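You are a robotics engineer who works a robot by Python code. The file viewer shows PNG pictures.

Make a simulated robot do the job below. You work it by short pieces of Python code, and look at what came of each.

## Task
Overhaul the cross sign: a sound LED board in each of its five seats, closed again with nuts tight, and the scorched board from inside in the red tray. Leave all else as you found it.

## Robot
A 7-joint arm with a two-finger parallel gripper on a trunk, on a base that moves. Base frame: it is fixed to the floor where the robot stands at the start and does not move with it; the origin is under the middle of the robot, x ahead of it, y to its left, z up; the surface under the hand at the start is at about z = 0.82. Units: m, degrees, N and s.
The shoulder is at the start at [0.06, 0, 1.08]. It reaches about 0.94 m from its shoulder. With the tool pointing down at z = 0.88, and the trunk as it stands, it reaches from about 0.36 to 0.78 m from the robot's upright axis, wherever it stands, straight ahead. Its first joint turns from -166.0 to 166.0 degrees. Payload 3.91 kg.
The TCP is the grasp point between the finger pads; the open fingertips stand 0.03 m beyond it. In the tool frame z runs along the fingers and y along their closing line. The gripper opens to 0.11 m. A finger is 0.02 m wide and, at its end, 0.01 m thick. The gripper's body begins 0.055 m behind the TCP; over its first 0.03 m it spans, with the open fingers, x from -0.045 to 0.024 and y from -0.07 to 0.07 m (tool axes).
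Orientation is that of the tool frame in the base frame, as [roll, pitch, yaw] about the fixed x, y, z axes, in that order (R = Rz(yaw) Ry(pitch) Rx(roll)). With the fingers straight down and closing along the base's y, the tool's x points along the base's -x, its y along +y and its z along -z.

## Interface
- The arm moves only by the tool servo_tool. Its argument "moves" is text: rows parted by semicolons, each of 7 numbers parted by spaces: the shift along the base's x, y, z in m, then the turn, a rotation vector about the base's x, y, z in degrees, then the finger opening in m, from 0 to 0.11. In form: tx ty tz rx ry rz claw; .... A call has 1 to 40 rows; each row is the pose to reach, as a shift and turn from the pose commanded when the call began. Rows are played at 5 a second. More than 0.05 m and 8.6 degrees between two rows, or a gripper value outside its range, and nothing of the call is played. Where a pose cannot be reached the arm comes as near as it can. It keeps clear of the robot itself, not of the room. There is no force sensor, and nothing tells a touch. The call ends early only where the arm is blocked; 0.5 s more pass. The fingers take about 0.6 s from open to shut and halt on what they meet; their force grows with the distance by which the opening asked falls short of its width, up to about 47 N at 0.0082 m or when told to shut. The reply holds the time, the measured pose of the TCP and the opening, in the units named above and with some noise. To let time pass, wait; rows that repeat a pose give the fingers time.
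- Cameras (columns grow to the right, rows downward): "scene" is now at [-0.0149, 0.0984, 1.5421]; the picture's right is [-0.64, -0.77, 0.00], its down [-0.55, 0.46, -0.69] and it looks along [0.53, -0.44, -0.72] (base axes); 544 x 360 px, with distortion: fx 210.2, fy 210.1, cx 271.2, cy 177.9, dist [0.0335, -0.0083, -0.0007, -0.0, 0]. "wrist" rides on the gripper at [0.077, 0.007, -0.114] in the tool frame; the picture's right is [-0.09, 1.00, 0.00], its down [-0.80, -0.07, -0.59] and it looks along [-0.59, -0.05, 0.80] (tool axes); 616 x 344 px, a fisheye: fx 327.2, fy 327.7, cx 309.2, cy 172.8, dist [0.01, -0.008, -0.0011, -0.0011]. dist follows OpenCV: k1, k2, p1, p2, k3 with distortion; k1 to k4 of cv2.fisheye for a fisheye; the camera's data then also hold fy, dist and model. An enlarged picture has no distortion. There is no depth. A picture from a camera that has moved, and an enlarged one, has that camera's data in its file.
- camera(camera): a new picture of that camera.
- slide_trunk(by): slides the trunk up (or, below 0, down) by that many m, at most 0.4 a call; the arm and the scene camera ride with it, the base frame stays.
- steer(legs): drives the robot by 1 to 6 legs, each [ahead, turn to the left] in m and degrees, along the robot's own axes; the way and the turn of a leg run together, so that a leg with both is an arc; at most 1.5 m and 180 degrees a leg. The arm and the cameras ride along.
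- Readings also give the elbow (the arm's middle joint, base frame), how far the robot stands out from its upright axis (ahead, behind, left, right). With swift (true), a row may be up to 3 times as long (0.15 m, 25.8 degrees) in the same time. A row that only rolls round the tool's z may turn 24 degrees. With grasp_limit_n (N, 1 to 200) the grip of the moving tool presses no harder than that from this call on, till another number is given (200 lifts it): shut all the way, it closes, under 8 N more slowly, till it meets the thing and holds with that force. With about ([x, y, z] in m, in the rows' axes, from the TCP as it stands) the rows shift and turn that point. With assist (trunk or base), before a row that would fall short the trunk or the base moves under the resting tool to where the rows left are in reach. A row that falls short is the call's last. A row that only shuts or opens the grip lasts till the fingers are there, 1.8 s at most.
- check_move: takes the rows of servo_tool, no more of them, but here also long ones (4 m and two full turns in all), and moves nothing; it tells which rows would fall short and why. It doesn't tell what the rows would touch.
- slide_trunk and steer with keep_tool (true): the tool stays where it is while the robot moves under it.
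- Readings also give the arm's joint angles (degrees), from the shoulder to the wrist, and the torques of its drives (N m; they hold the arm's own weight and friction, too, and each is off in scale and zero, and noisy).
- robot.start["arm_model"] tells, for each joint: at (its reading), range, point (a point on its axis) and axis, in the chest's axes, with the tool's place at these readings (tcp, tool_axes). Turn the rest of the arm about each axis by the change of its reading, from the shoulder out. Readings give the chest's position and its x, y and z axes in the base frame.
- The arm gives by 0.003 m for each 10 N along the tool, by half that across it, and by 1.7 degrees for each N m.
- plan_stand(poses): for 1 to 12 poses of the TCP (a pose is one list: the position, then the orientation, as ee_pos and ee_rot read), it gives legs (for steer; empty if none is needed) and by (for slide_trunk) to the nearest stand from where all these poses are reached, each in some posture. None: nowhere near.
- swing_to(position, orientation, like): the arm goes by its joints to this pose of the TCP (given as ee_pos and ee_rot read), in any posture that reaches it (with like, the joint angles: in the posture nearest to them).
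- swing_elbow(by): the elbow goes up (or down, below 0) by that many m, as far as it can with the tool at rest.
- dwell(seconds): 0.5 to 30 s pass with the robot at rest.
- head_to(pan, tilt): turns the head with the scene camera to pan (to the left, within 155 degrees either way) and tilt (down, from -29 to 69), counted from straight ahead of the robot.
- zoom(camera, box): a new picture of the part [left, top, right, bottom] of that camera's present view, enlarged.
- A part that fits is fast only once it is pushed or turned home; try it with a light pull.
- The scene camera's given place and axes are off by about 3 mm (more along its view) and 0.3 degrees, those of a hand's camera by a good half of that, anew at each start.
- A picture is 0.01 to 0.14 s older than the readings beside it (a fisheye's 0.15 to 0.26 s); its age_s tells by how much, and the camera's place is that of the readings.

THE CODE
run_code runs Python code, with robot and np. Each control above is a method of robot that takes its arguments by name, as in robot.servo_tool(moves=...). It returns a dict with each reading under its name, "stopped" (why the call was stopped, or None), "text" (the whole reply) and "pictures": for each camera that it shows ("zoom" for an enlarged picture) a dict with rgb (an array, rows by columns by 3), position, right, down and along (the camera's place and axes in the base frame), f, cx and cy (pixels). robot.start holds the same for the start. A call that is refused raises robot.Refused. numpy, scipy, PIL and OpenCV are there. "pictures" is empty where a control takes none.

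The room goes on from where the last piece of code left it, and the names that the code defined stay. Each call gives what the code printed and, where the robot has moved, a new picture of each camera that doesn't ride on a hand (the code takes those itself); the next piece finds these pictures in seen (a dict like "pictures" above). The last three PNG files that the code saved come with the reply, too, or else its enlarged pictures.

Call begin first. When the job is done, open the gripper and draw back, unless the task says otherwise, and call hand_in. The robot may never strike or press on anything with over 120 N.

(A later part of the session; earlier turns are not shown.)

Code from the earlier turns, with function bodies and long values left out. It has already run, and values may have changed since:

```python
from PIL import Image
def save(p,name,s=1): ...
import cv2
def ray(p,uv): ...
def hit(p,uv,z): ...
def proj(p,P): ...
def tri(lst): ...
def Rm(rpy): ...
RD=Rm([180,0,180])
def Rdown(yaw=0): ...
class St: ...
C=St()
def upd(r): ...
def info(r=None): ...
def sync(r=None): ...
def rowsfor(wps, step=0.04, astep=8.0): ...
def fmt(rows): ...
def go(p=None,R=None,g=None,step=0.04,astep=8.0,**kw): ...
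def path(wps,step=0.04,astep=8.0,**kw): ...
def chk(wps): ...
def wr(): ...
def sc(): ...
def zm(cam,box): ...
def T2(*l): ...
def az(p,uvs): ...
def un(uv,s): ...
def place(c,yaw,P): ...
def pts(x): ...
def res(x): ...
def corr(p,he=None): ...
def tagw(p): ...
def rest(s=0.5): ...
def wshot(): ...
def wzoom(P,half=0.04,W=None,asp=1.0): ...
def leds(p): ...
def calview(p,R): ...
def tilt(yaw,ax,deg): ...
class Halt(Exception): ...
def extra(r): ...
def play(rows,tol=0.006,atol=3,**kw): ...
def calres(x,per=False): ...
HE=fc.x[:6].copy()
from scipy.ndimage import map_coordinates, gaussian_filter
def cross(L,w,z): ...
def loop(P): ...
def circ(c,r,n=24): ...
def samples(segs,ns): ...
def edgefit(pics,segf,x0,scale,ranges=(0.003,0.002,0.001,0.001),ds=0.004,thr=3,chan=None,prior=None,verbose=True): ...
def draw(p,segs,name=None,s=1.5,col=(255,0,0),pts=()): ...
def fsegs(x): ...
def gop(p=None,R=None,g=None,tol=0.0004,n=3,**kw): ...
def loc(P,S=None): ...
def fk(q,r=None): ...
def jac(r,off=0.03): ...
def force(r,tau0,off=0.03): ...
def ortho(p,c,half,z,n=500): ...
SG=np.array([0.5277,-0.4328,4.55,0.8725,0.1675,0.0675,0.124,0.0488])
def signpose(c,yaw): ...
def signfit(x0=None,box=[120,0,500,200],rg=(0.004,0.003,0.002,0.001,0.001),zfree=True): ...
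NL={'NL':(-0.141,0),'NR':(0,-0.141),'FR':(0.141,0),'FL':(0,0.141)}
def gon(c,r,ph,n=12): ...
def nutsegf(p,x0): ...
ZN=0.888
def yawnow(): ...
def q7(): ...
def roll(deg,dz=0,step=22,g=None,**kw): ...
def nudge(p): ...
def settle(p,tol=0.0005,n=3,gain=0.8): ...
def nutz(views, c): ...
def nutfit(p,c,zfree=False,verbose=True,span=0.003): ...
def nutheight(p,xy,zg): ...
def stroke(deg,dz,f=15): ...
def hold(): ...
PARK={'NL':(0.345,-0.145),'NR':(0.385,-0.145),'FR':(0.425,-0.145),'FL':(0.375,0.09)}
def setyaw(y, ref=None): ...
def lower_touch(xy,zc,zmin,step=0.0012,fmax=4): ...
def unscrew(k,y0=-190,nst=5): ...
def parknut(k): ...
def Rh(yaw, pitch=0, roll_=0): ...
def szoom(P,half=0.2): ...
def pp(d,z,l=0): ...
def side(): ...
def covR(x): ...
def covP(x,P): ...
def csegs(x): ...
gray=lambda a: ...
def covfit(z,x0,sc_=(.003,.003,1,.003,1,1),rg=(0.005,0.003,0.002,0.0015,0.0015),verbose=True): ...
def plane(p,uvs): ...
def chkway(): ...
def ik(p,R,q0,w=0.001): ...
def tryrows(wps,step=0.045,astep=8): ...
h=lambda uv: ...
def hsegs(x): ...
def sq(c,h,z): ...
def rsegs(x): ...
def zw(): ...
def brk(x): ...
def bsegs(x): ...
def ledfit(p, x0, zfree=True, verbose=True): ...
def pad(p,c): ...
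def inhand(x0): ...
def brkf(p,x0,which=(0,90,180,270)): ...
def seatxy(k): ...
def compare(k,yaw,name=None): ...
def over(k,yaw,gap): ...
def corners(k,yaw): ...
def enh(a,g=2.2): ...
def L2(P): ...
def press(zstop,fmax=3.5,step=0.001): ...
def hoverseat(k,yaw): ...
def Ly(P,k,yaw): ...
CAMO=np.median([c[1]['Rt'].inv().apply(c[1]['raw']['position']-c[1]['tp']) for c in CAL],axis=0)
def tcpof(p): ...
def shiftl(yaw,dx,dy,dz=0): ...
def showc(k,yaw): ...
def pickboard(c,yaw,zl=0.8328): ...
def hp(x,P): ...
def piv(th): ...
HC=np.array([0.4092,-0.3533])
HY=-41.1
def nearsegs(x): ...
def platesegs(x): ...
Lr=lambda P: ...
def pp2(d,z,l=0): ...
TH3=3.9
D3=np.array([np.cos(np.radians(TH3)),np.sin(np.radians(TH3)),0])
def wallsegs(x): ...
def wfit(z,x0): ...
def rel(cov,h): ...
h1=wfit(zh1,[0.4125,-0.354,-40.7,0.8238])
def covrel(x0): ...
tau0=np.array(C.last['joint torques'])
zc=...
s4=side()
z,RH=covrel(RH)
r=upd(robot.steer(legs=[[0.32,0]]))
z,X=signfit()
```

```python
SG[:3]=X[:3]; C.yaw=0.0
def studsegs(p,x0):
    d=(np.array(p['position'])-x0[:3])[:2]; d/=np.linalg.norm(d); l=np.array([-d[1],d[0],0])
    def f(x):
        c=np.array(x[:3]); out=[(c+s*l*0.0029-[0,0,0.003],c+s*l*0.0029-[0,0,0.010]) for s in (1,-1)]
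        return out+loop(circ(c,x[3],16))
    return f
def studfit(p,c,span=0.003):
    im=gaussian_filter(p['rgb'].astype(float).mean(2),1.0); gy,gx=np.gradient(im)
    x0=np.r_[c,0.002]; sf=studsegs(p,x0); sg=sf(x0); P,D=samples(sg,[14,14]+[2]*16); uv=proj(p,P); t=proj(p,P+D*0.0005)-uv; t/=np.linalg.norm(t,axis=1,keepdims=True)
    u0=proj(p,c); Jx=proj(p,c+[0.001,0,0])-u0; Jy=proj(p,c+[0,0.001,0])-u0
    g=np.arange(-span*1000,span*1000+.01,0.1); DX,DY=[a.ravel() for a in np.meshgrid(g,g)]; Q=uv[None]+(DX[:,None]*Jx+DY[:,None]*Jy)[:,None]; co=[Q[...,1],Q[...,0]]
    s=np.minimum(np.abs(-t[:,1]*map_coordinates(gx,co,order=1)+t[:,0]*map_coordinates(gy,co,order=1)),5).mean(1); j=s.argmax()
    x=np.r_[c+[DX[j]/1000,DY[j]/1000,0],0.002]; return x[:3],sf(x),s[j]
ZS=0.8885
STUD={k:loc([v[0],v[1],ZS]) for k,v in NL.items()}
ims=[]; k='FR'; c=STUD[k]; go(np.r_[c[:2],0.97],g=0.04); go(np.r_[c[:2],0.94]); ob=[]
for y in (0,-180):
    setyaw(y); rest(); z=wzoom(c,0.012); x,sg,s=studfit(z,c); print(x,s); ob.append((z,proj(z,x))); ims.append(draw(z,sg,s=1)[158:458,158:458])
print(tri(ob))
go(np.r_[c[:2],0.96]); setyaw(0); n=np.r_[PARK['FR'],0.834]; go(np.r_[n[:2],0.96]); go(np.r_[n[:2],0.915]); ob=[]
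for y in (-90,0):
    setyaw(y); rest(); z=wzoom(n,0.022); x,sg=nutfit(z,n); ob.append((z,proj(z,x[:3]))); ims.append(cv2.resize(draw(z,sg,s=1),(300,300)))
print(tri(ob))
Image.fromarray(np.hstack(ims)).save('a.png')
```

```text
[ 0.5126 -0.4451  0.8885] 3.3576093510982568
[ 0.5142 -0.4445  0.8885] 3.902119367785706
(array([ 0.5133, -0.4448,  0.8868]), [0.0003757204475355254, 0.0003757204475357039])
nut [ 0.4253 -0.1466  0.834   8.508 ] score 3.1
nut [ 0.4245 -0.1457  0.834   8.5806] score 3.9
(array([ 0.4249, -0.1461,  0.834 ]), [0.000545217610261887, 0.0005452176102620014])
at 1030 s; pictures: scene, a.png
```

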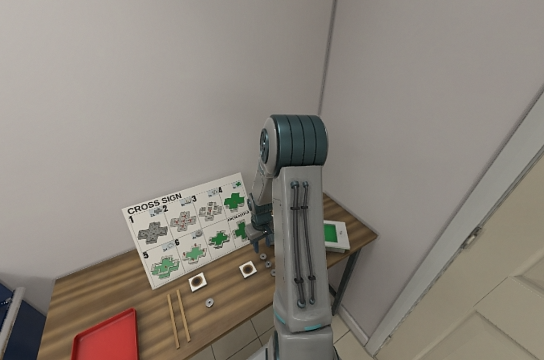

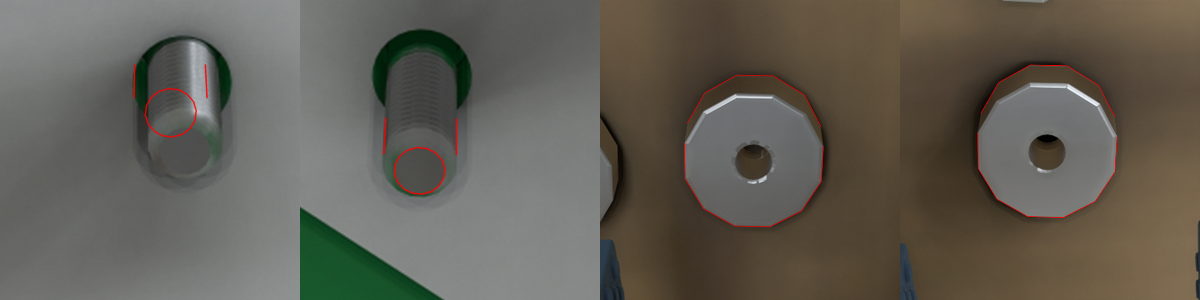

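```python
def picknut(k):
    n=np.r_[PARK[k],0.834]+[0,-0.001,0]; go(np.r_[C.p[:2],0.96],g=0.04); setyaw(0); go(np.r_[n[:2],0.96]); go(np.r_[n[:2],0.90],step=0.03); rest()
    z=wzoom(n,0.022); x,sg=nutfit(z,n); rl=x[:2]-tcpof(z)[:2]
    setyaw(((x[3]-15+15)%30)-15); go(np.r_[(C.p[:2]+rl+x[:2])/2,0.8538],step=0.015); rest()
    go(g=0.0,grasp_limit_n=15); r=rest(); print(r['ee_pos'],r['gripper_width'])
    go(C.p+[0,0,0.012],step=0.006); go(np.r_[C.p[:2],0.96],step=0.03); rest()
    z=hold(); t=tcpof(z); xh,sg=nutfit(z,t-[0,0,0.0195],zfree=True); C.noff=z['Rt'].inv().apply(xh[:3]-t); print('in hand',C.noff)
    return draw(z,sg,s=1)
def hovernut(k,y0):
    go(np.r_[STUD[k][:2],0.96]); setyaw(y0); go(np.r_[STUD[k][:2],0.953]-C.R.apply(C.noff)*[1,1,0]); rest()
    W=wshot(); t=tcpof(W); ax_=t+W['Rt'].apply(C.noff); P=np.r_[ax_[:2],0.889]
    u_,v_=proj(W,P); z=tagw(zm('wrist',[u_-24,v_-24,u_+24,v_+24]))
    print('nut axis',ax_,'book',t-C.p)
    return z,P,draw(z,loop(circ(P,0.002))+loop(circ(P*[1,1,0]+[0,0,0.874],0.0041)),s=1,pts=[P])
i1=picknut('FR'); zz,P,i2=hovernut('FR',75)
Image.fromarray(np.hstack([i1,i2])).save('a.png'); info()
```

```text
nut [ 0.4256 -0.1467  0.834   8.6277] score 3.9
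[0.4254, -0.1476, 0.8538] 0.0251
nut [ 0.4239 -0.1461  0.9399  9.0076] score 2.4
in hand [0.0002 0.0004 0.0214]
nut axis [ 0.516  -0.4483  0.9334] book [ 0.0004 -0.0013  0.0018]
t 1043.6 pos [0.5166, -0.4476, 0.9542] rot [179.9, -0.1, -105.2] w 0.0251 q [57.7, 54.8, 26.9, 66.8, -24.5, 63.8, -104.6] tau [0.88, -29.28, 1.46, -8.82, 0.22, 0.01, 0.14] stop None
at 1044 s; pictures: scene, a.png
```

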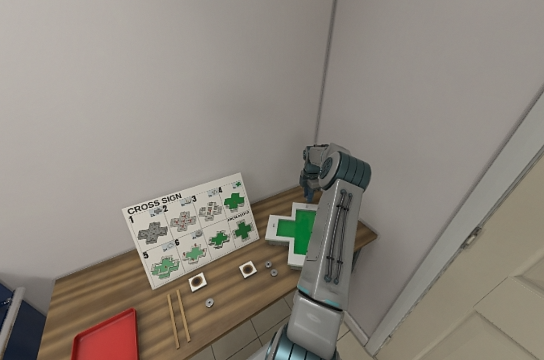

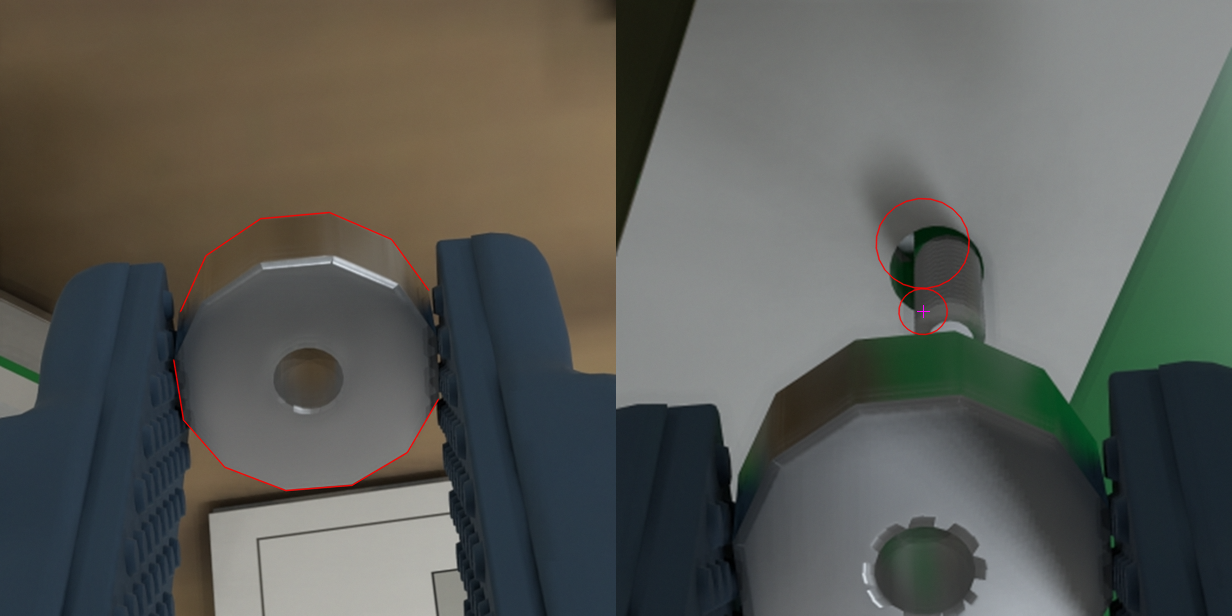

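```python
def fixz(noff,z):
    cam=CAMO+HE[3:6]; return cam+(noff-cam)*(z-cam[2])/(noff[2]-cam[2])
C.noff=fixz(C.noff,0.0207); print(C.noff)
def lookstud():
    rest(); W=wshot(); t=tcpof(W); ax_=t+W['Rt'].apply(C.noff); P=np.r_[ax_[:2],0.889]
    u_,v_=proj(W,P); z=tagw(zm('wrist',[u_-24,v_-24,u_+24,v_+24])); print('nut axis',ax_,'book',t-C.p)
    return z,P,draw(z,loop(circ(P,0.002))+loop(circ(P*[1,1,0]+[0,0,0.874],0.0041)),s=1,pts=[P])[130:430,158:458]
s_=hit(zz,(334,344),0.889); t=tcpof(zz); ax_=t+zz['Rt'].apply(C.noff); print(s_,s_-ax_)
go(np.r_[C.p[:2]+(s_-ax_)[:2],0.956]); zz,P,i2=lookstud(); Image.fromarray(cv2.resize(i2,None,fx=2,fy=2,interpolation=cv2.INTER_CUBIC)).save('a.png')
```

```text
[0.0006 0.0004 0.0207]
[ 0.5148 -0.4448  0.889 ] [-0.001   0.0039 -0.0451]
nut axis [ 0.5148 -0.4431  0.937 ] book [0.0005 0.0004 0.0017]
at 1045 s; pictures: scene, a.png
```

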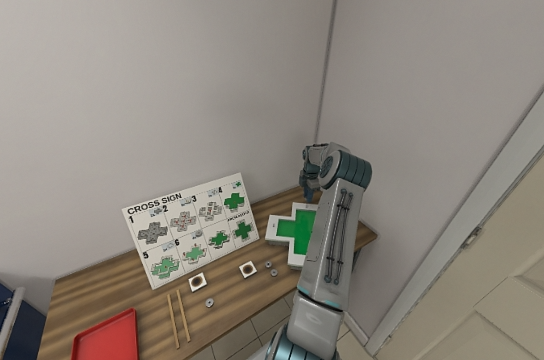

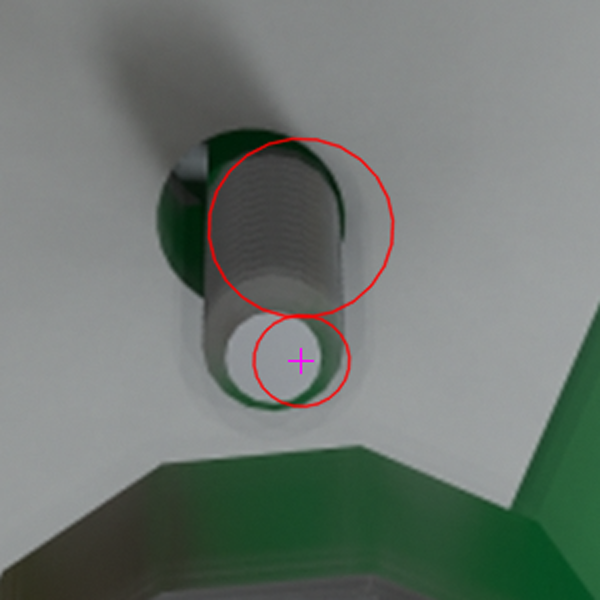

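```python
def aim(uv,gain=0.85):
    # uv: stud tip in the 2x crop
    s_=hit(zz,(np.array(uv)+0.5)/2-0.5+[158,130],0.889); e=(s_-P)[:2]; print('corr',e); go(np.r_[C.p[:2]+gain*e,C.p[2]])
def seatnut(fmax=3.5):
    go(np.r_[C.p[:2],0.927],step=0.01); r=rest(); tau0=np.array(r['joint torques']); log=[]
    for zc in np.arange(0.924,0.905,-0.0012):
        r=go(np.r_[C.p[:2],zc],tol=0.008); F=force(r,tau0); log.append('%.4f %.4f %s'%(zc,r['ee_pos'][2],F[:3].round(1)))
        if F[2]<-fmax: break
    print('\n'.join(log[-6:])); C.tau0=tau0; rest(); return hold()
aim((273,357)); z=seatnut(); save(z,'a.png',0.8)
```

```text
corr [ 0.0011 -0.0006]
0.9240 0.9258 [-0.3  0.  -0.2]
0.9228 0.9233 [ 2.2  0.8 -3.9]
at 1049 s; pictures: scene, a.png
```

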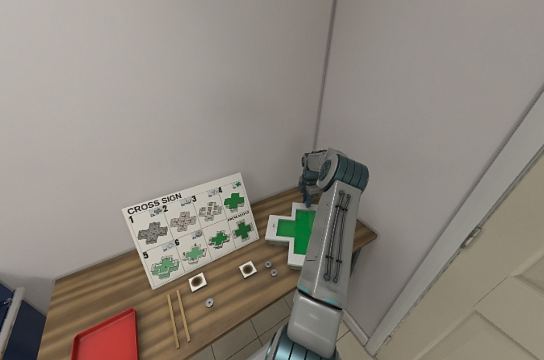

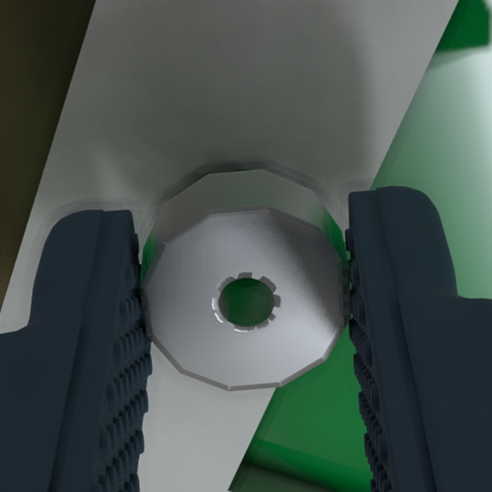

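```python
def comply(zmin,fz=4.5,n=22):
    log=[]
    for i in range(n):
        r=C.last; F=force(r,C.tau0)
        d=-np.clip(F[:2]*0.00025,-0.0006,0.0006)*(np.hypot(*F[:2])>1.3)
        dz=-0.0012 if F[2]>-fz else 0
        if (dz==0 and not d.any()) or C.p[2]<zmin: break
        r=go(C.p+np.r_[d,dz],tol=0.008); log.append('%s %.4f %s'%(C.p,r['ee_pos'][2],force(r,C.tau0)[:3].round(1)))
    print('\n'.join(log)); rest(); return hold()
z=comply(0.905); save(z,'a.png',0.8)
```

```text
[ 0.5154 -0.4438  0.9216] 0.9230 [ 3.6 -1.2 -6.9]
[ 0.5148 -0.4435  0.9216] 0.9207 [ 3.2 -1.2  0.9]
[ 0.5142 -0.4432  0.9204] 0.9207 [ 0.9 -0.4 -0.1]
[ 0.5142 -0.4432  0.9192] 0.9198 [ 0.7 -0.7 -0.7]
[ 0.5142 -0.4432  0.918 ] 0.9185 [ 0.2 -0.3 -0.2]
[ 0.5142 -0.4432  0.9168] 0.9177 [ 0.4 -0.1 -0.6]
[ 0.5142 -0.4432  0.9156] 0.9155 [ 0.6 -0.1 -0.4]
[ 0.5142 -0.4432  0.9144] 0.9138 [ 0.1 -0.  -0. ]
[ 0.5142 -0.4432  0.9132] 0.9128 [ 1.7  0.1 -1. ]
[ 0.5138 -0.4433  0.912 ] 0.9126 [ 0.8  0.1 -0.8]
[ 0.5138 -0.4433  0.9108] 0.9116 [-1.6  1.8 -1.6]
[ 0.5142 -0.4437  0.9096] 0.9116 [ 0.6  0.4 -3.6]
[ 0.5142 -0.4437  0.9084] 0.9115 [ 3.4 -0.4 -6.7]
[ 0.5136 -0.4436  0.9084] 0.9115 [ 0.5 -0.2 -5.6]
at 1056 s; pictures: scene, a.png
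```

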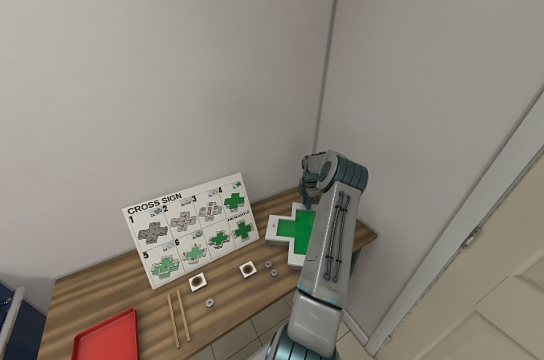

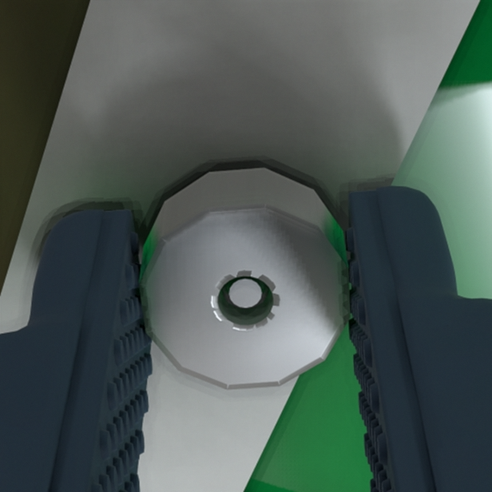

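```python
def tau7(): return C.last['joint torques'][6]
def screw_stroke(deg=270,chunk=270,first=False,f=15,lim=0.3,dz=0.001):
    if not first: go(g=0.0,grasp_limit_n=f)
    done=0; log=[]
    while done<deg-1e-6:
        d=min(chunk,deg-done); r=roll(-d,dz=-dz*d/360,step=22 if chunk>40 else 10,tol=0.01,atol=10); done+=d; C.yaw-=d
        lag=(Rm(r['ee_rot'])*C.R.inv()).as_rotvec(degrees=True)[2]; log.append((done,tau7(),round(lag,1),r['gripper_width']))
        if tau7()-0.13>lim: break
    print(log,C.last['ee_pos'],force(C.last,C.tau0)[:3].round(1) if 0 else '')
    return done<deg-1e-6 or tau7()-0.13>lim
def back(y0):
    go(g=0.04); setyaw(y0); rest()
go(C.p+[0,0,0.0012]); ims=[]
for i in range(4):
    t=screw_stroke(first=(i==0)); back(75); ims.append(cv2.resize(hold()['rgb'][150:450,158:458],(300,300)))
    if t: break
Image.fromarray(np.hstack(ims)).save('a.png')
```

```text
[(270, 0.14, np.float64(-0.4), 0.0251)] [0.5139, -0.4435, 0.9116] 
[(270, 0.19, np.float64(-0.4), 0.0251)] [0.5146, -0.4437, 0.909] 
[(270, 0.15, np.float64(-0.6), 0.0235)] [0.5148, -0.4451, 0.907] 
[(270, 0.13, np.float64(-0.5), 0.0233)] [0.5137, -0.4448, 0.9063]
at 1094 s; pictures: scene, a.png
```

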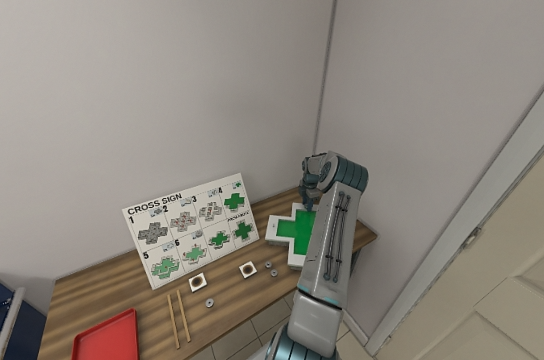

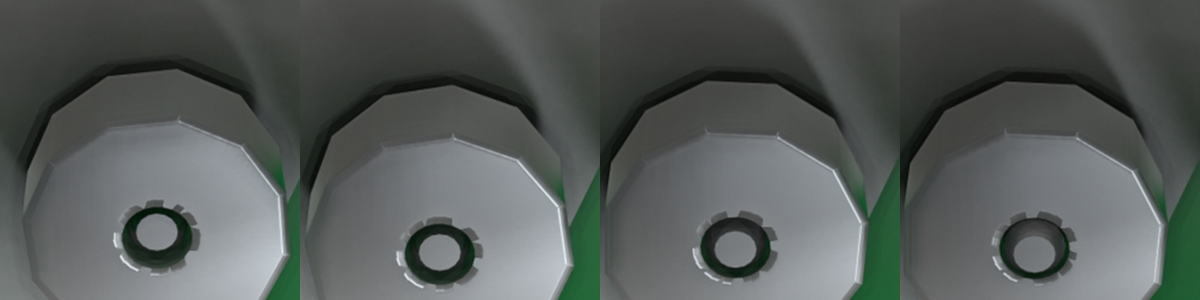

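```python
go(np.r_[C.p[:2],0.9078])
for i in range(3):
    t=screw_stroke(chunk=30,f=25,dz=0.0005)
    if t: break
    back(75)
info(); save(hold(),'a.png',0.7)
```

```text
[(30, 0.07, np.float64(0.4), 0.0234), (60, 0.16, np.float64(0.2), 0.0234), (90, 0.02, np.float64(-0.0), 0.0234), (120, 0.09, np.float64(0.4), 0.0234), (150, 0.11, np.float64(0.2), 0.0234), (180, 0.19, np.float64(0.0), 0.0234), (210, 0.09, np.float64(-0.1), 0.0234), (240, 0.1, np.float64(0.2), 0.0234), (270, 0.23, np.float64(0.2), 0.0234)] [0.5146, -0.4444, 0.9081] 
[(30, 0.27, np.float64(0.1), 0.0232), (60, 0.09, np.float64(0.1), 0.0232), (90, 0.1, np.float64(0.0), 0.0232), (120, 0.25, np.float64(0.3), 0.0232), (150, 0.36, np.float64(0.5), 0.0232), (180, 0.39, np.float64(0.6), 0.0232), (210, 0.53, np.float64(0.8), 0.0233)] [0.5153, -0.445, 0.9065] 
t 1117.3 pos [0.5153, -0.445, 0.9065] rot [-179.9, 0.1, 45.8] w 0.0233 q [32.5, 56.7, -20.6, 69.0, 20.4, 57.7, 78.9] tau [-0.36, -31.24, -2.27, -9.47, 0.66, 0.19, 0.53] stop None
at 1117 s; pictures: scene, a.png
```

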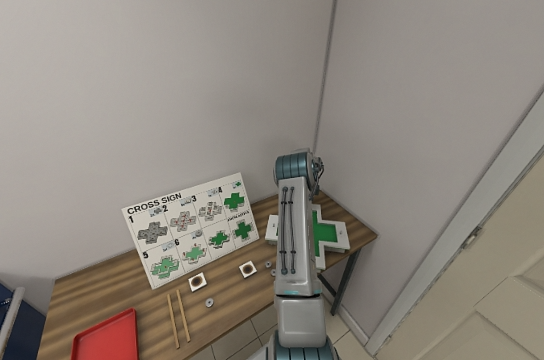

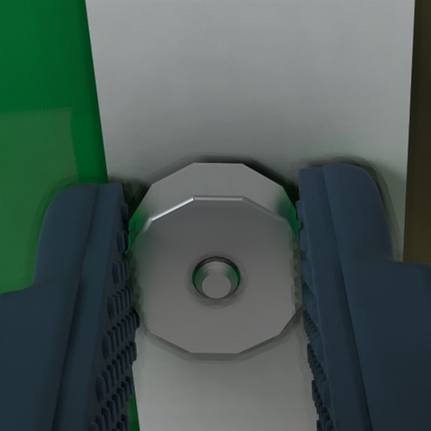

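```python
ims=[]
for i in range(6):
    r=roll(-8,tol=0.01,atol=10); C.yaw-=8; r=rest(); lag=(Rm(r['ee_rot'])*C.R.inv()).as_rotvec(degrees=True)[2]; print(tau7(),round(lag,1),r['gripper_width'],q7()); ims.append(cv2.resize(hold()['rgb'][180:530,130:480],(250,250)))
    if tau7()>0.85: break
Image.fromarray(np.hstack(ims)).save('a.png')
```

```text
0.34 0.1 0.0233 86.5
0.33 0.1 0.0233 93.7
0.32 0.3 0.0233 100.7
0.36 0.1 0.0233 108.7
0.35 0.1 0.0238 115.8
0.28 0.5 0.0237 122.6
at 1124 s; pictures: scene, a.png
```

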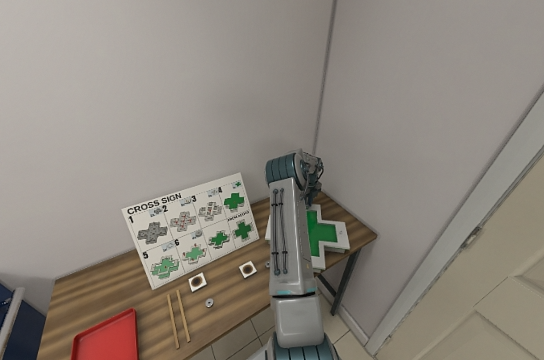

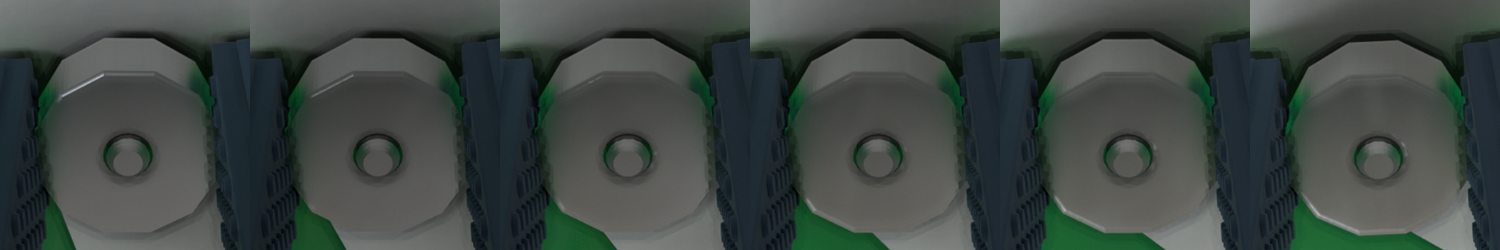

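```python
def nphase():
    z=hold(); t=tcpof(z); x,sg=nutfit(z,np.r_[t[:2],0.888],verbose=False); return x[3],z
back(45); ph0,z=nphase(); print('phase',ph0); ims=[cv2.resize(z['rgb'][180:530,130:480],(200,200))]
go(g=0.0,grasp_limit_n=200); rest()
for i in range(6):
    r=roll(-10,tol=0.01,atol=10); t1=tau7(); C.yaw-=10; r=rest(); lag=(Rm(r['ee_rot'])*C.R.inv()).as_rotvec(degrees=True)[2]; ph,z=nphase()
    print(t1,tau7(),round(lag,1),r['gripper_width'],'phase %.1f'%ph); ims.append(cv2.resize(z['rgb'][180:530,130:480],(200,200)))
    if t1>0.9: break
Image.fromarray(np.hstack(ims)).save('a.png')
```

```text
phase 9.94714601186633
0.64 0.39 0.3 0.0231 phase 29.9
0.75 0.44 0.3 0.0231 phase 19.8
0.67 0.24 0.2 0.0231 phase 9.8
0.61 0.39 0.3 0.0231 phase 26.5
0.47 0.42 0.4 0.0232 phase 20.5
0.99 1.07 1.1 0.0232 phase 9.2
at 1138 s; pictures: scene, a.png
```

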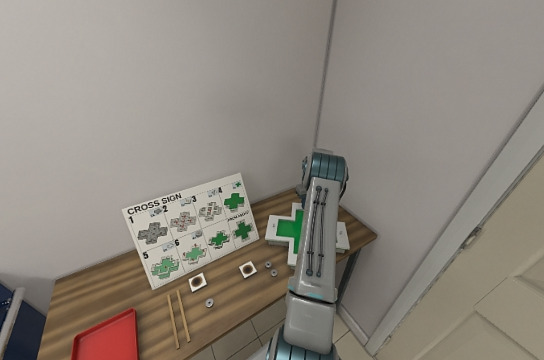

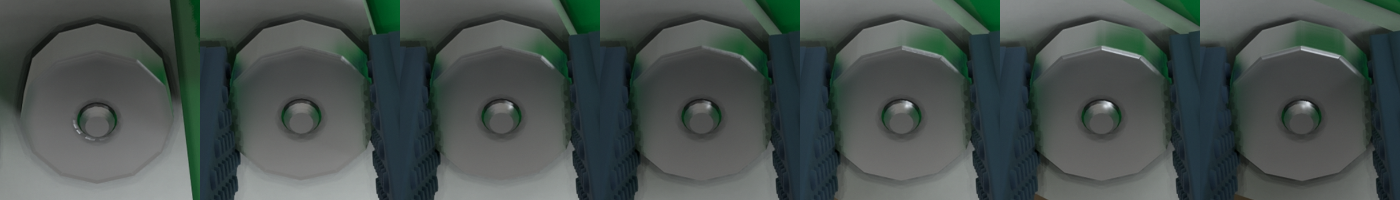

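```python
roll(1); C.yaw+=1; go(g=0.04); rest(); go(np.r_[C.p[:2],0.96],step=0.02)
def hover2(k,y0):
    C.noff=fixz(C.noff,(C.noff[2]+0.0198)/2)
    go(np.r_[STUD[k][:2],0.96]); setyaw(y0); go(np.r_[STUD[k][:2],0.957]-C.R.apply(C.noff)*[1,1,0])
    zz,P,i2=lookstud(); Image.fromarray(cv2.resize(i2,None,fx=2,fy=2,interpolation=cv2.INTER_CUBIC)).save('a.png'); return zz,P
i1=picknut('NL'); zz,P=hover2('NL',75); info()
```

```text
nut [ 0.3456 -0.1459  0.834  22.3013] score 4.0
[0.346, -0.1456, 0.8548] 0.0244
nut [ 0.3457 -0.1457  0.9397 24.608 ] score 2.6
in hand [-0.0011  0.0006  0.0213]
nut axis [ 0.3066 -0.2615  0.9371] book [ 0.0033 -0.0001  0.0006]
t 1154.8 pos [0.3061, -0.2617, 0.9588] rot [180.0, -0.1, -105.2] w 0.0244 q [70.3, 19.9, 28.2, 130.6, -17.6, 32.9, -103.3] tau [0.95, -14.61, 0.26, -6.34, 0.2, 0.05, 0.15] stop None
at 1155 s; pictures: scene, a.png
```

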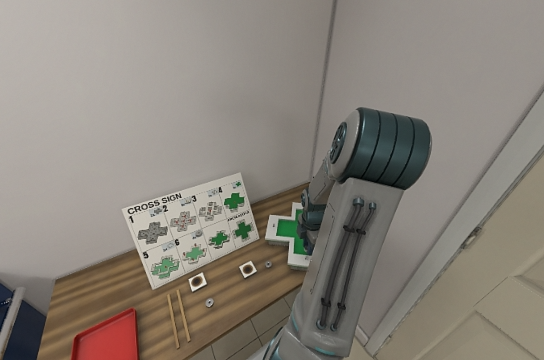

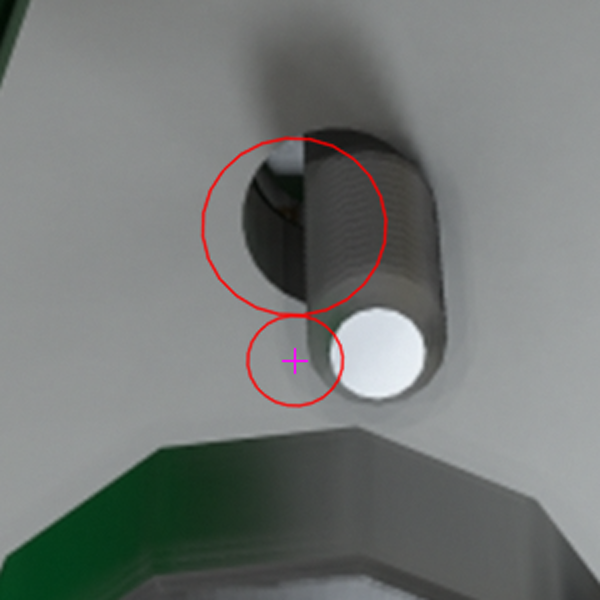

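```python
def aimw(uv):
    s_=hit(zz,(np.array(uv)+0.5)/2-0.5+[158,130],0.889); print('stud',s_)
    go(np.r_[s_[:2],0.962]-C.R.apply(C.noff)*[1,1,0]); go(np.r_[C.p[:2],0.955])
    z,P,i2=lookstud(); Image.fromarray(cv2.resize(i2,None,fx=2,fy=2,interpolation=cv2.INTER_CUBIC)).save('a.png'); return z,P
zz,P=aimw((377,353))
```

```text
stud [ 0.3033 -0.2606  0.889 ]
nut axis [ 0.305  -0.2588  0.9353] book [0.0018 0.0018 0.0008]
at 1157 s; pictures: scene, a.png
```

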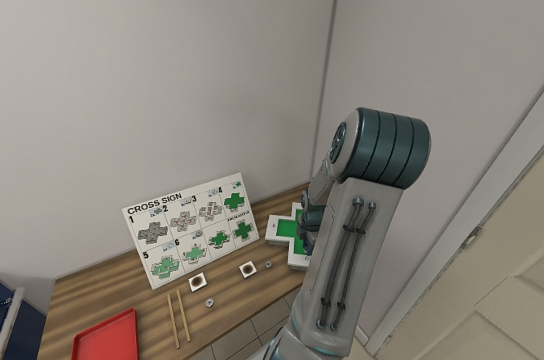

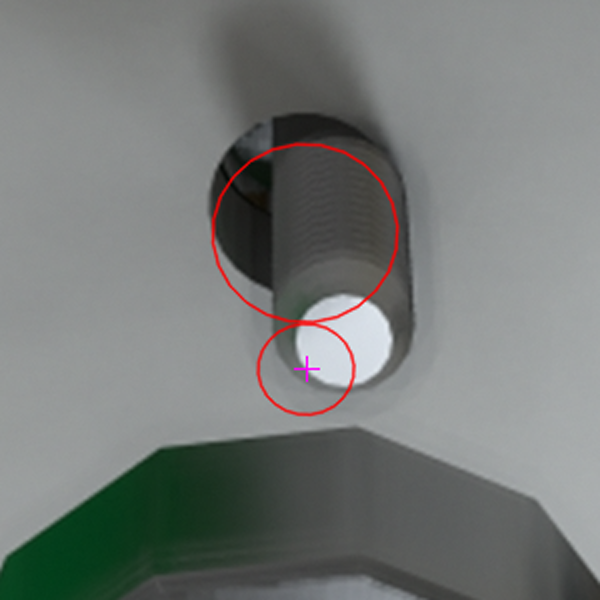

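```python
aim((343,341),0.9); z=seatnut(); z=comply(0.905); save(z,'a.png',0.6)
```

```text
corr [-0.0019 -0.0006]
0.9156 0.9158 [ 0.4 -0.3 -0.9]
0.9144 0.9150 [ 0.5 -0.2 -0.1]
0.9132 0.9142 [ 0.3 -0.5 -0.2]
0.9120 0.9119 [ 0.8 -0.5  1.4]
0.9108 0.9119 [ 0.1 -0.2 -0.2]
0.9096 0.9119 [ 1.  -0.3 -7.9]
at 1166 s; pictures: scene, a.png
```

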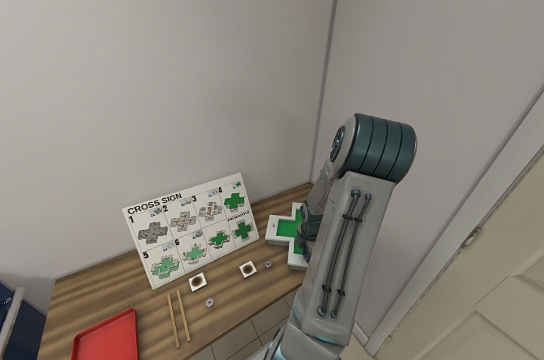

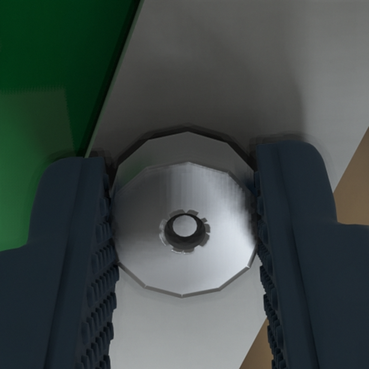

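```python
def rundown(y0=75):
    go(C.p+[0,0,0.001]); ims=[]
    for i in range(5):
        t=screw_stroke(first=(i==0),dz=0.0008); back(y0); ims.append(cv2.resize(hold()['rgb'][200:500,158:458],(200,200)))
        if t: break
    go(np.r_[C.p[:2],0.9075]); done=False; tot=0
    for s in range(3):
        go(g=0.0,grasp_limit_n=200); log=[]
        for i in range(22):
            r=roll(-12,tol=0.01,atol=10); C.yaw-=12; tot+=12; t1=tau7(); log.append(t1)
            if t1>0.8:
                rest(); t2=tau7(); log.append((t2,))
                if t2>0.85: done=True; break
        print(tot,log,C.last['gripper_width'])
        if done: break
        back(y0)
    ims.append(cv2.resize(hold()['rgb'][200:500,158:458],(200,200)))
    roll(1); C.yaw+=1; go(g=0.04); rest(); Image.fromarray(np.hstack(ims)).save('b.png'); return done
ok=rundown(); print(ok)
if ok:
    go(np.r_[C.p[:2],0.96],step=0.02); i1=picknut('NR'); zz,P=hover2('NR',75)
```

```text
[(270, 0.15, np.float64(0.1), 0.0234)] [0.3022, -0.2607, 0.9116] 
[(270, 0.16, np.float64(-0.6), 0.0237)] [0.3035, -0.2619, 0.9104] 
[(270, 0.18, np.float64(-0.1), 0.0236)] [0.3039, -0.262, 0.9089] 
[(270, 0.07, np.float64(-0.3), 0.0236)] [0.3039, -0.2619, 0.9073] 
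[(270, 0.24, np.float64(-0.4), 0.0235)] [0.3016, -0.2614, 0.9074] 
264 [0.08, 0.27, 0.16, 0.12, 0.17, 0.22, 0.2, 0.23, 0.3, 0.43, 0.35, 0.48, 0.53, 0.48, 0.53, 0.58, 0.66, 0.77, 0.72, 0.78, 0.77, 0.9, (0.82,)] 0.0235
300 [0.47, 0.06, 0.93, (1.04,)] 0.0231
True
nut [ 0.3863 -0.1458  0.834   7.3404] score 3.4
[0.3872, -0.1457, 0.8535] 0.0241
nut [ 0.3858 -0.1451  0.9422  6.3422] score 2.8
in hand [0.0003 0.0006 0.0205]
nut axis [ 0.3183 -0.4596  0.9384] book [0.0018 0.0007 0.0016]
at 1251 s; pictures: scene, b.png, a.png
```

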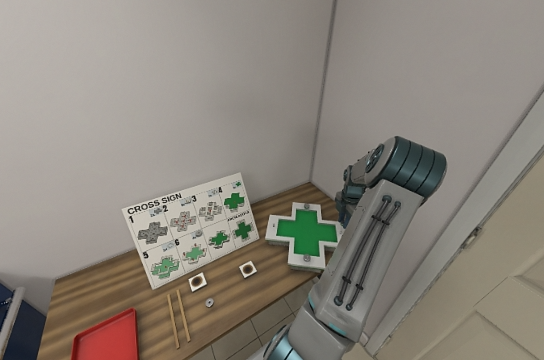

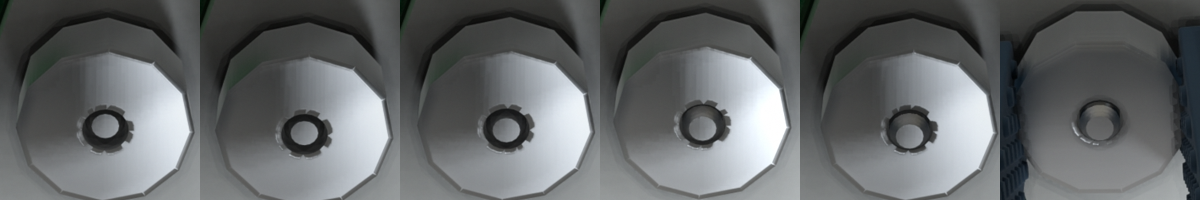

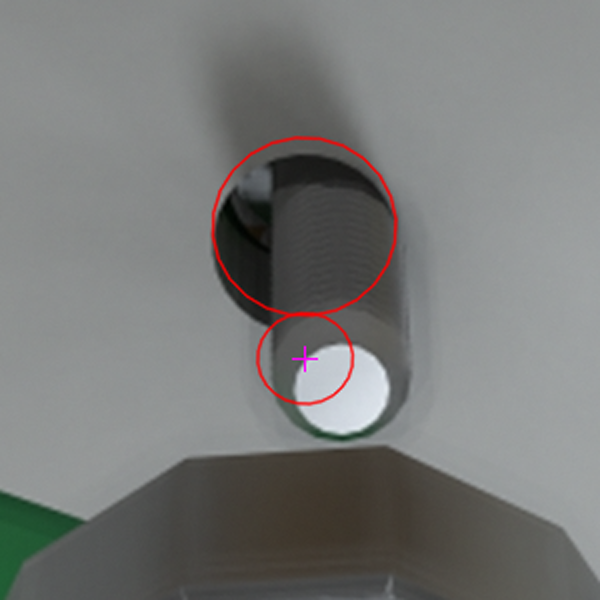

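```python
aim((341,389),0.8); z=seatnut(); z=comply(0.905); save(z,'a.png',0.6)
```

```text
corr [-0.001   0.0018]
0.9156 0.9158 [ 0.6 -0.6 -1.1]
0.9144 0.9149 [ 0.4 -0.7 -1.2]
0.9132 0.9146 [ 0.7  0.  -1.1]
0.9120 0.9132 [ 0.4 -0.6 -1.9]
0.9108 0.9112 [ 1.8 -1.4  1. ]
0.9096 0.9111 [-0.1 -2.3 -3.8]
[ 0.3166 -0.458   0.9084] 0.9111 [ 1.5 -1.5 -8.5]
[ 0.3162 -0.4577  0.9084] 0.9111 [ 0.2 -1.2 -6.6]
at 1262 s; pictures: scene, a.png
```

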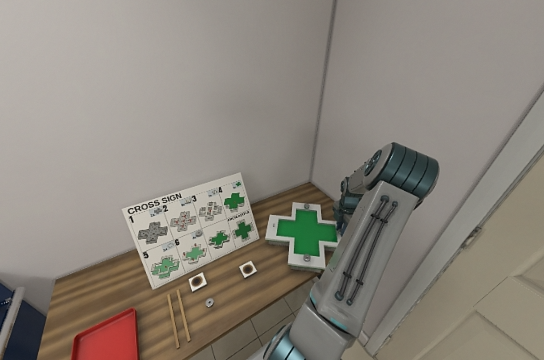

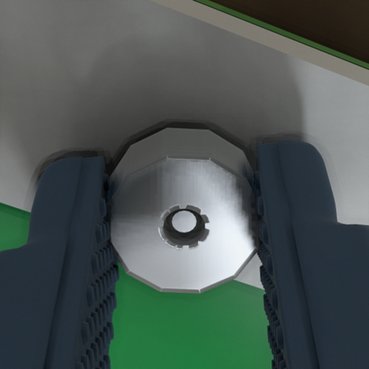

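```python
go(C.p+[0,0,0.001]); ok=rundown(); print(ok)
if ok:
    go(np.r_[C.p[:2],0.96],step=0.02); i1=picknut('FL'); zz,P=hover2('FL',90)
```

```text
[(270, 0.19, np.float64(-0.1), 0.0237)] [0.3175, -0.4584, 0.9116] 
[(270, 0.17, np.float64(-0.2), 0.0237)] [0.3164, -0.4597, 0.9088] 
[(270, 0.17, np.float64(-0.1), 0.0234)] [0.3178, -0.4591, 0.9084] 
[(270, 0.14, np.float64(-0.1), 0.0235)] [0.3168, -0.4587, 0.9082] 
[(270, 0.13, np.float64(-0.4), 0.0236)] [0.3172, -0.4588, 0.9069] 
264 [0.24, 0.21, 0.25, 0.23, 0.21, 0.08, 0.06, 0.18, 0.23, 0.26, 0.24, 0.24, 0.41, 0.49, 0.35, 0.39, 0.53, 0.53, 0.67, 0.67, 0.64, 0.78] 0.0231
528 [0.82, (0.48,), 0.44, 0.24, 0.31, 0.58, 0.94, (0.55,), 0.95, (0.59,), 0.52, 0.42, -0.15, 0.95, (0.59,), 0.72, 0.43, -0.08, 0.98, (0.66,), 0.74, 0.28, -0.08, 0.92, (0.72,), 0.69, 0.37, 0.2] 0.0233
576 [0.7, 0.34, -0.08, 1.1, (0.86,)] 0.0235
True
nut [ 0.3748  0.0894  0.834  18.3158] score 3.3
[0.3772, 0.09, 0.8535] 0.0242
nut [ 0.3772  0.0883  0.9413 17.642 ] score 3.0
in hand [-0.0006  0.0006  0.0209]
nut axis [ 0.5023 -0.2485  0.9376] book [ 0.0001 -0.0004  0.0009]
at 1376 s; pictures: scene, b.png, a.png
```

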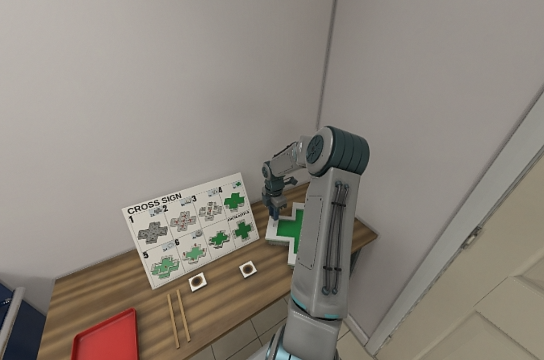

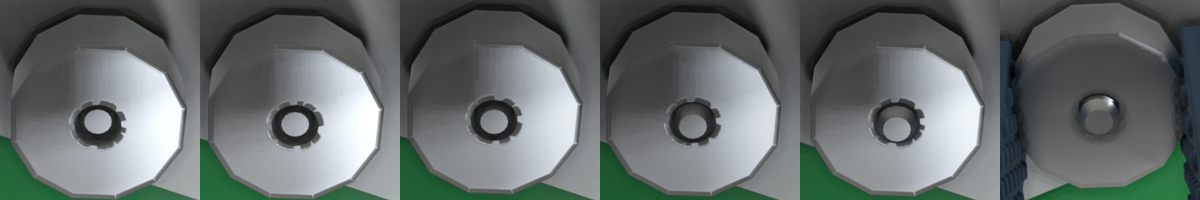

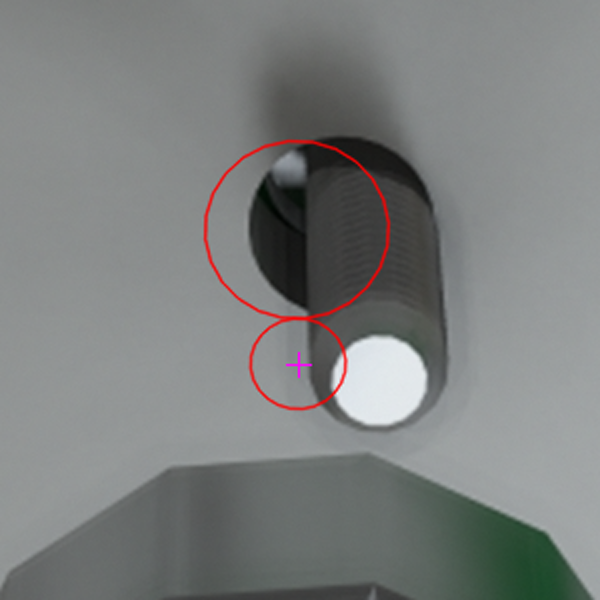

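```python
aim((379,381),0.9); zz,P,i2=lookstud(); Image.fromarray(cv2.resize(i2,None,fx=2,fy=2,interpolation=cv2.INTER_CUBIC)).save('a.png')
```

```text
corr [-0.0033  0.0011]
nut axis [ 0.4999 -0.2465  0.9372] book [0.0007 0.0006 0.0005]
at 1377 s; pictures: scene, a.png
```

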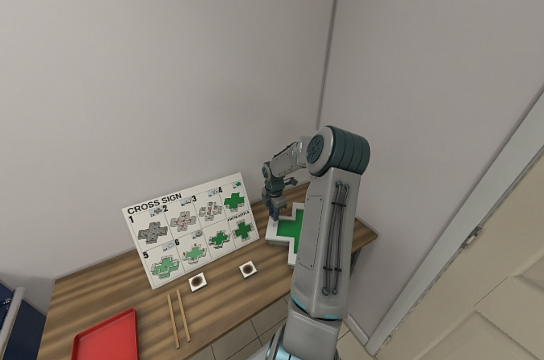

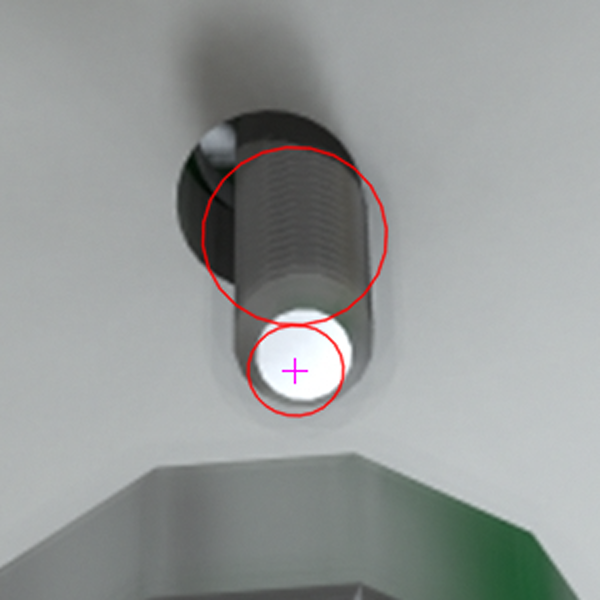

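```python
aim((304,354),0.6); z=seatnut(); z=comply(0.905); save(z,'a.png',0.6)
```

```text
corr [-0.0004 -0.0007]
0.9240 0.9240 [ 0.3 -0.1 -1.3]
0.9228 0.9234 [ 1.7  0.  -2. ]
0.9216 0.9234 [ 1.3 -0.7 -5.4]
[ 0.4996 -0.2478  0.9204] 0.9203 [ 1.6 -0.4 -1.2]
[ 0.4992 -0.2477  0.9192] 0.9195 [ 0.4 -0.7 -1. ]
[ 0.4992 -0.2477  0.918 ] 0.9180 [ 0.6 -0.6 -1.6]
[ 0.4992 -0.2477  0.9168] 0.9171 [ 0.4  0.1 -0.4]
[ 0.4992 -0.2477  0.9156] 0.9161 [ 0.7 -0.  -1.4]
[ 0.4992 -0.2477  0.9144] 0.9150 [ 0.2 -0.1 -0.5]
[ 0.4992 -0.2477  0.9132] 0.9150 [ 0.8 -0.5 -2.1]
[ 0.4992 -0.2477  0.912 ] 0.9133 [ 0.1  0.1 -0.5]
[ 0.4992 -0.2477  0.9108] 0.9116 [ 1.  -0.4  1.8]
[ 0.4992 -0.2477  0.9096] 0.9116 [ 3.8 -1.9 -5.5]
[ 0.4986 -0.2472  0.9096] 0.9116 [ 0.9 -0.5 -4.1]
[ 0.4986 -0.2472  0.9084] 0.9116 [ 1.9  0.2 -7.9]
[ 0.4981 -0.2473  0.9084] 0.9116 [-2.1 -0.5 -8.7]
[ 0.4987 -0.2471  0.9084] 0.9116 [ 1.1 -0.  -9.1]
at 1388 s; pictures: scene, a.png
```

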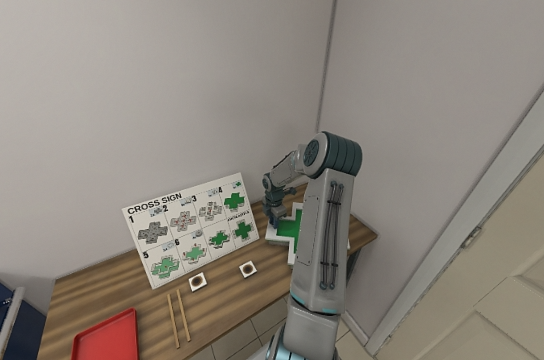

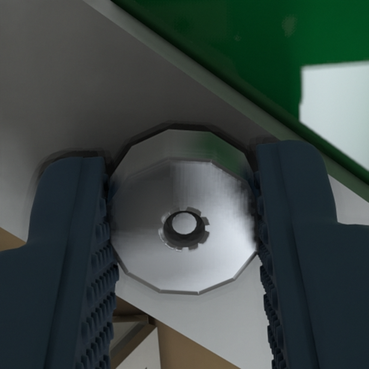

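```python
go(C.p+[0,0,0.001]); ok=rundown(90); print(ok)
go(np.r_[C.p[:2],0.96],step=0.02); setyaw(0); go([0.35,-0.35,1.09],g=0.11); rest(); z,X=signfit(); draw(z,fsegs(X),'a.png',1.3);
```

```text
[(270, 0.18, np.float64(-0.3), 0.0235)] [0.4994, -0.2474, 0.9102] 
[(270, 0.18, np.float64(-0.5), 0.0237)] [0.5011, -0.2475, 0.9104] 
[(270, 0.19, np.float64(-0.5), 0.0238)] [0.5004, -0.2472, 0.9081] 
[(270, 0.13, np.float64(-0.3), 0.0235)] [0.501, -0.2464, 0.9073] 
[(270, 0.19, np.float64(-0.4), 0.0238)] [0.4987, -0.2472, 0.9076] 
264 [0.15, 0.08, 0.25, 0.02, 0.03, 0.1, 0.08, 0.25, 0.37, 0.27, 0.29, 0.28, 0.38, 0.43, 0.42, 0.57, 0.46, 0.68, 0.57, 0.69, 0.81, (0.52,), 0.76] 0.0229
480 [0.61, 0.17, 0.29, 0.85, (0.56,), 0.92, (0.79,), 1.01, (0.4,), 0.51, 0.4, 0.04, 0.99, (0.35,), 0.77, 0.42, -0.19, 0.93, (0.45,), 0.7, 0.42, -0.12, 0.85, (1.03,)] 0.0234
True
fit [  0.4086  -0.3545 -41.3686   0.8719   0.1675   0.0675   0.124    0.0488] n 540 med mm 0.12
at 1476 s; pictures: scene, b.png, a.png
```

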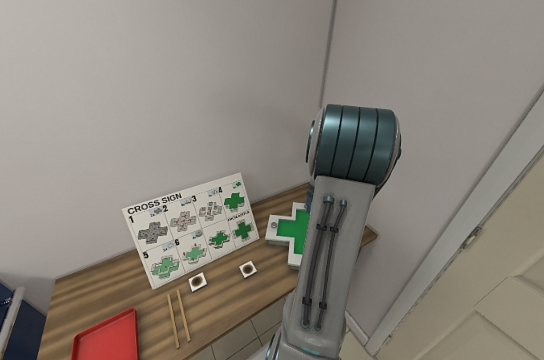

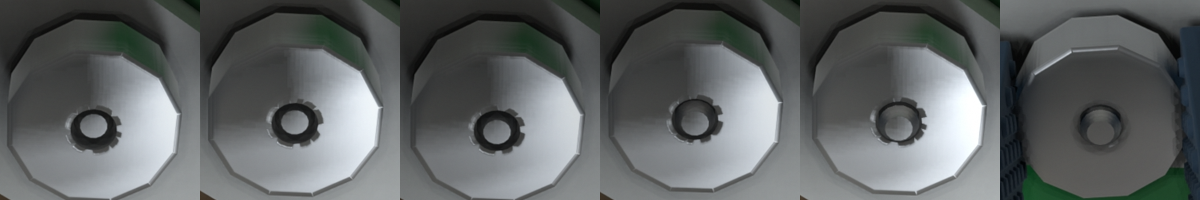

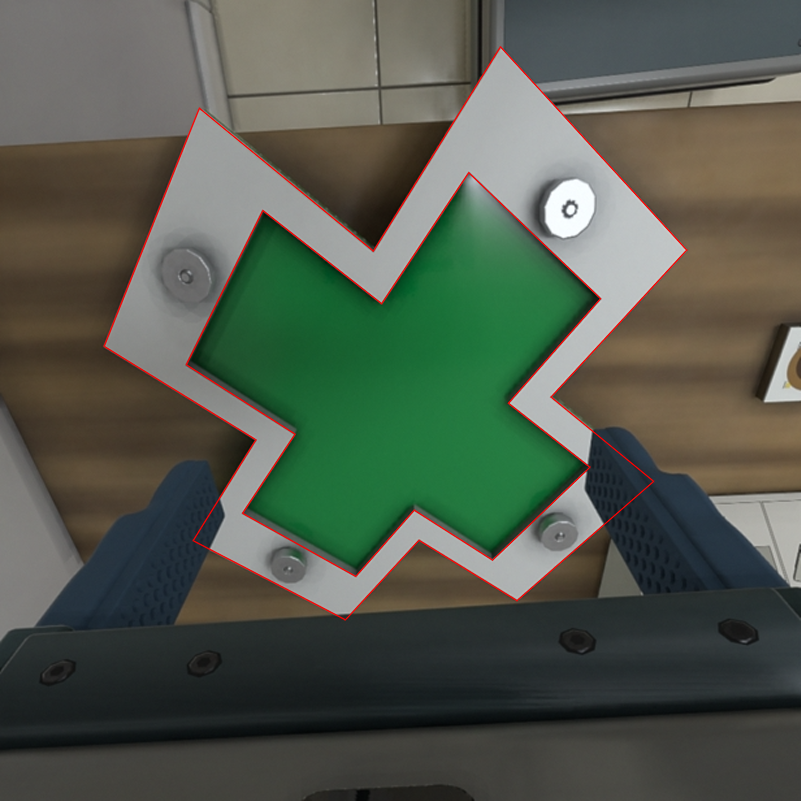

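```python
SG[:3]=X[:3]
for k in ('FR','NL'):
    n=loc([*NL[k],ZN]); go(np.r_[n[:2],0.97],g=0.04); setyaw(30); go(np.r_[n[:2],0.935]); rest()
    z=wzoom(n,0.022); x,sg=nutfit(z,n); go(np.r_[x[:2],0.908],step=0.012); rest(); go(g=0.0,grasp_limit_n=200); log=[]
    for i in range(8):
        r=roll(-10,tol=0.01,atol=10); C.yaw-=10; log.append(tau7())
        if tau7()>0.9: break
    print(k,log); roll(1); C.yaw+=1; go(g=0.04); rest(); ph,z=nphase(); print('phase before/after',x[3],ph); go(np.r_[C.p[:2],0.97],step=0.02)
```

```text
nut [ 0.5134 -0.4445  0.888  11.884 ] score 2.3
FR [0.72, 0.44, 0.21, 0.32, 0.9, 0.6, 0.29, -0.03]
phase before/after 11.884038347275736 12.087544270673265
nut [ 0.3029 -0.2611  0.888  18.604 ] score 2.9
NL [0.5, 0.17, 0.25, 0.86, 0.58, 0.37, 0.02, 0.81]
phase before/after 18.603986997394255 20.432680519573303
at 1502 s; pictures: scene, 1938_zoom.png, 1945_zoom.png, 1960_zoom.png
```

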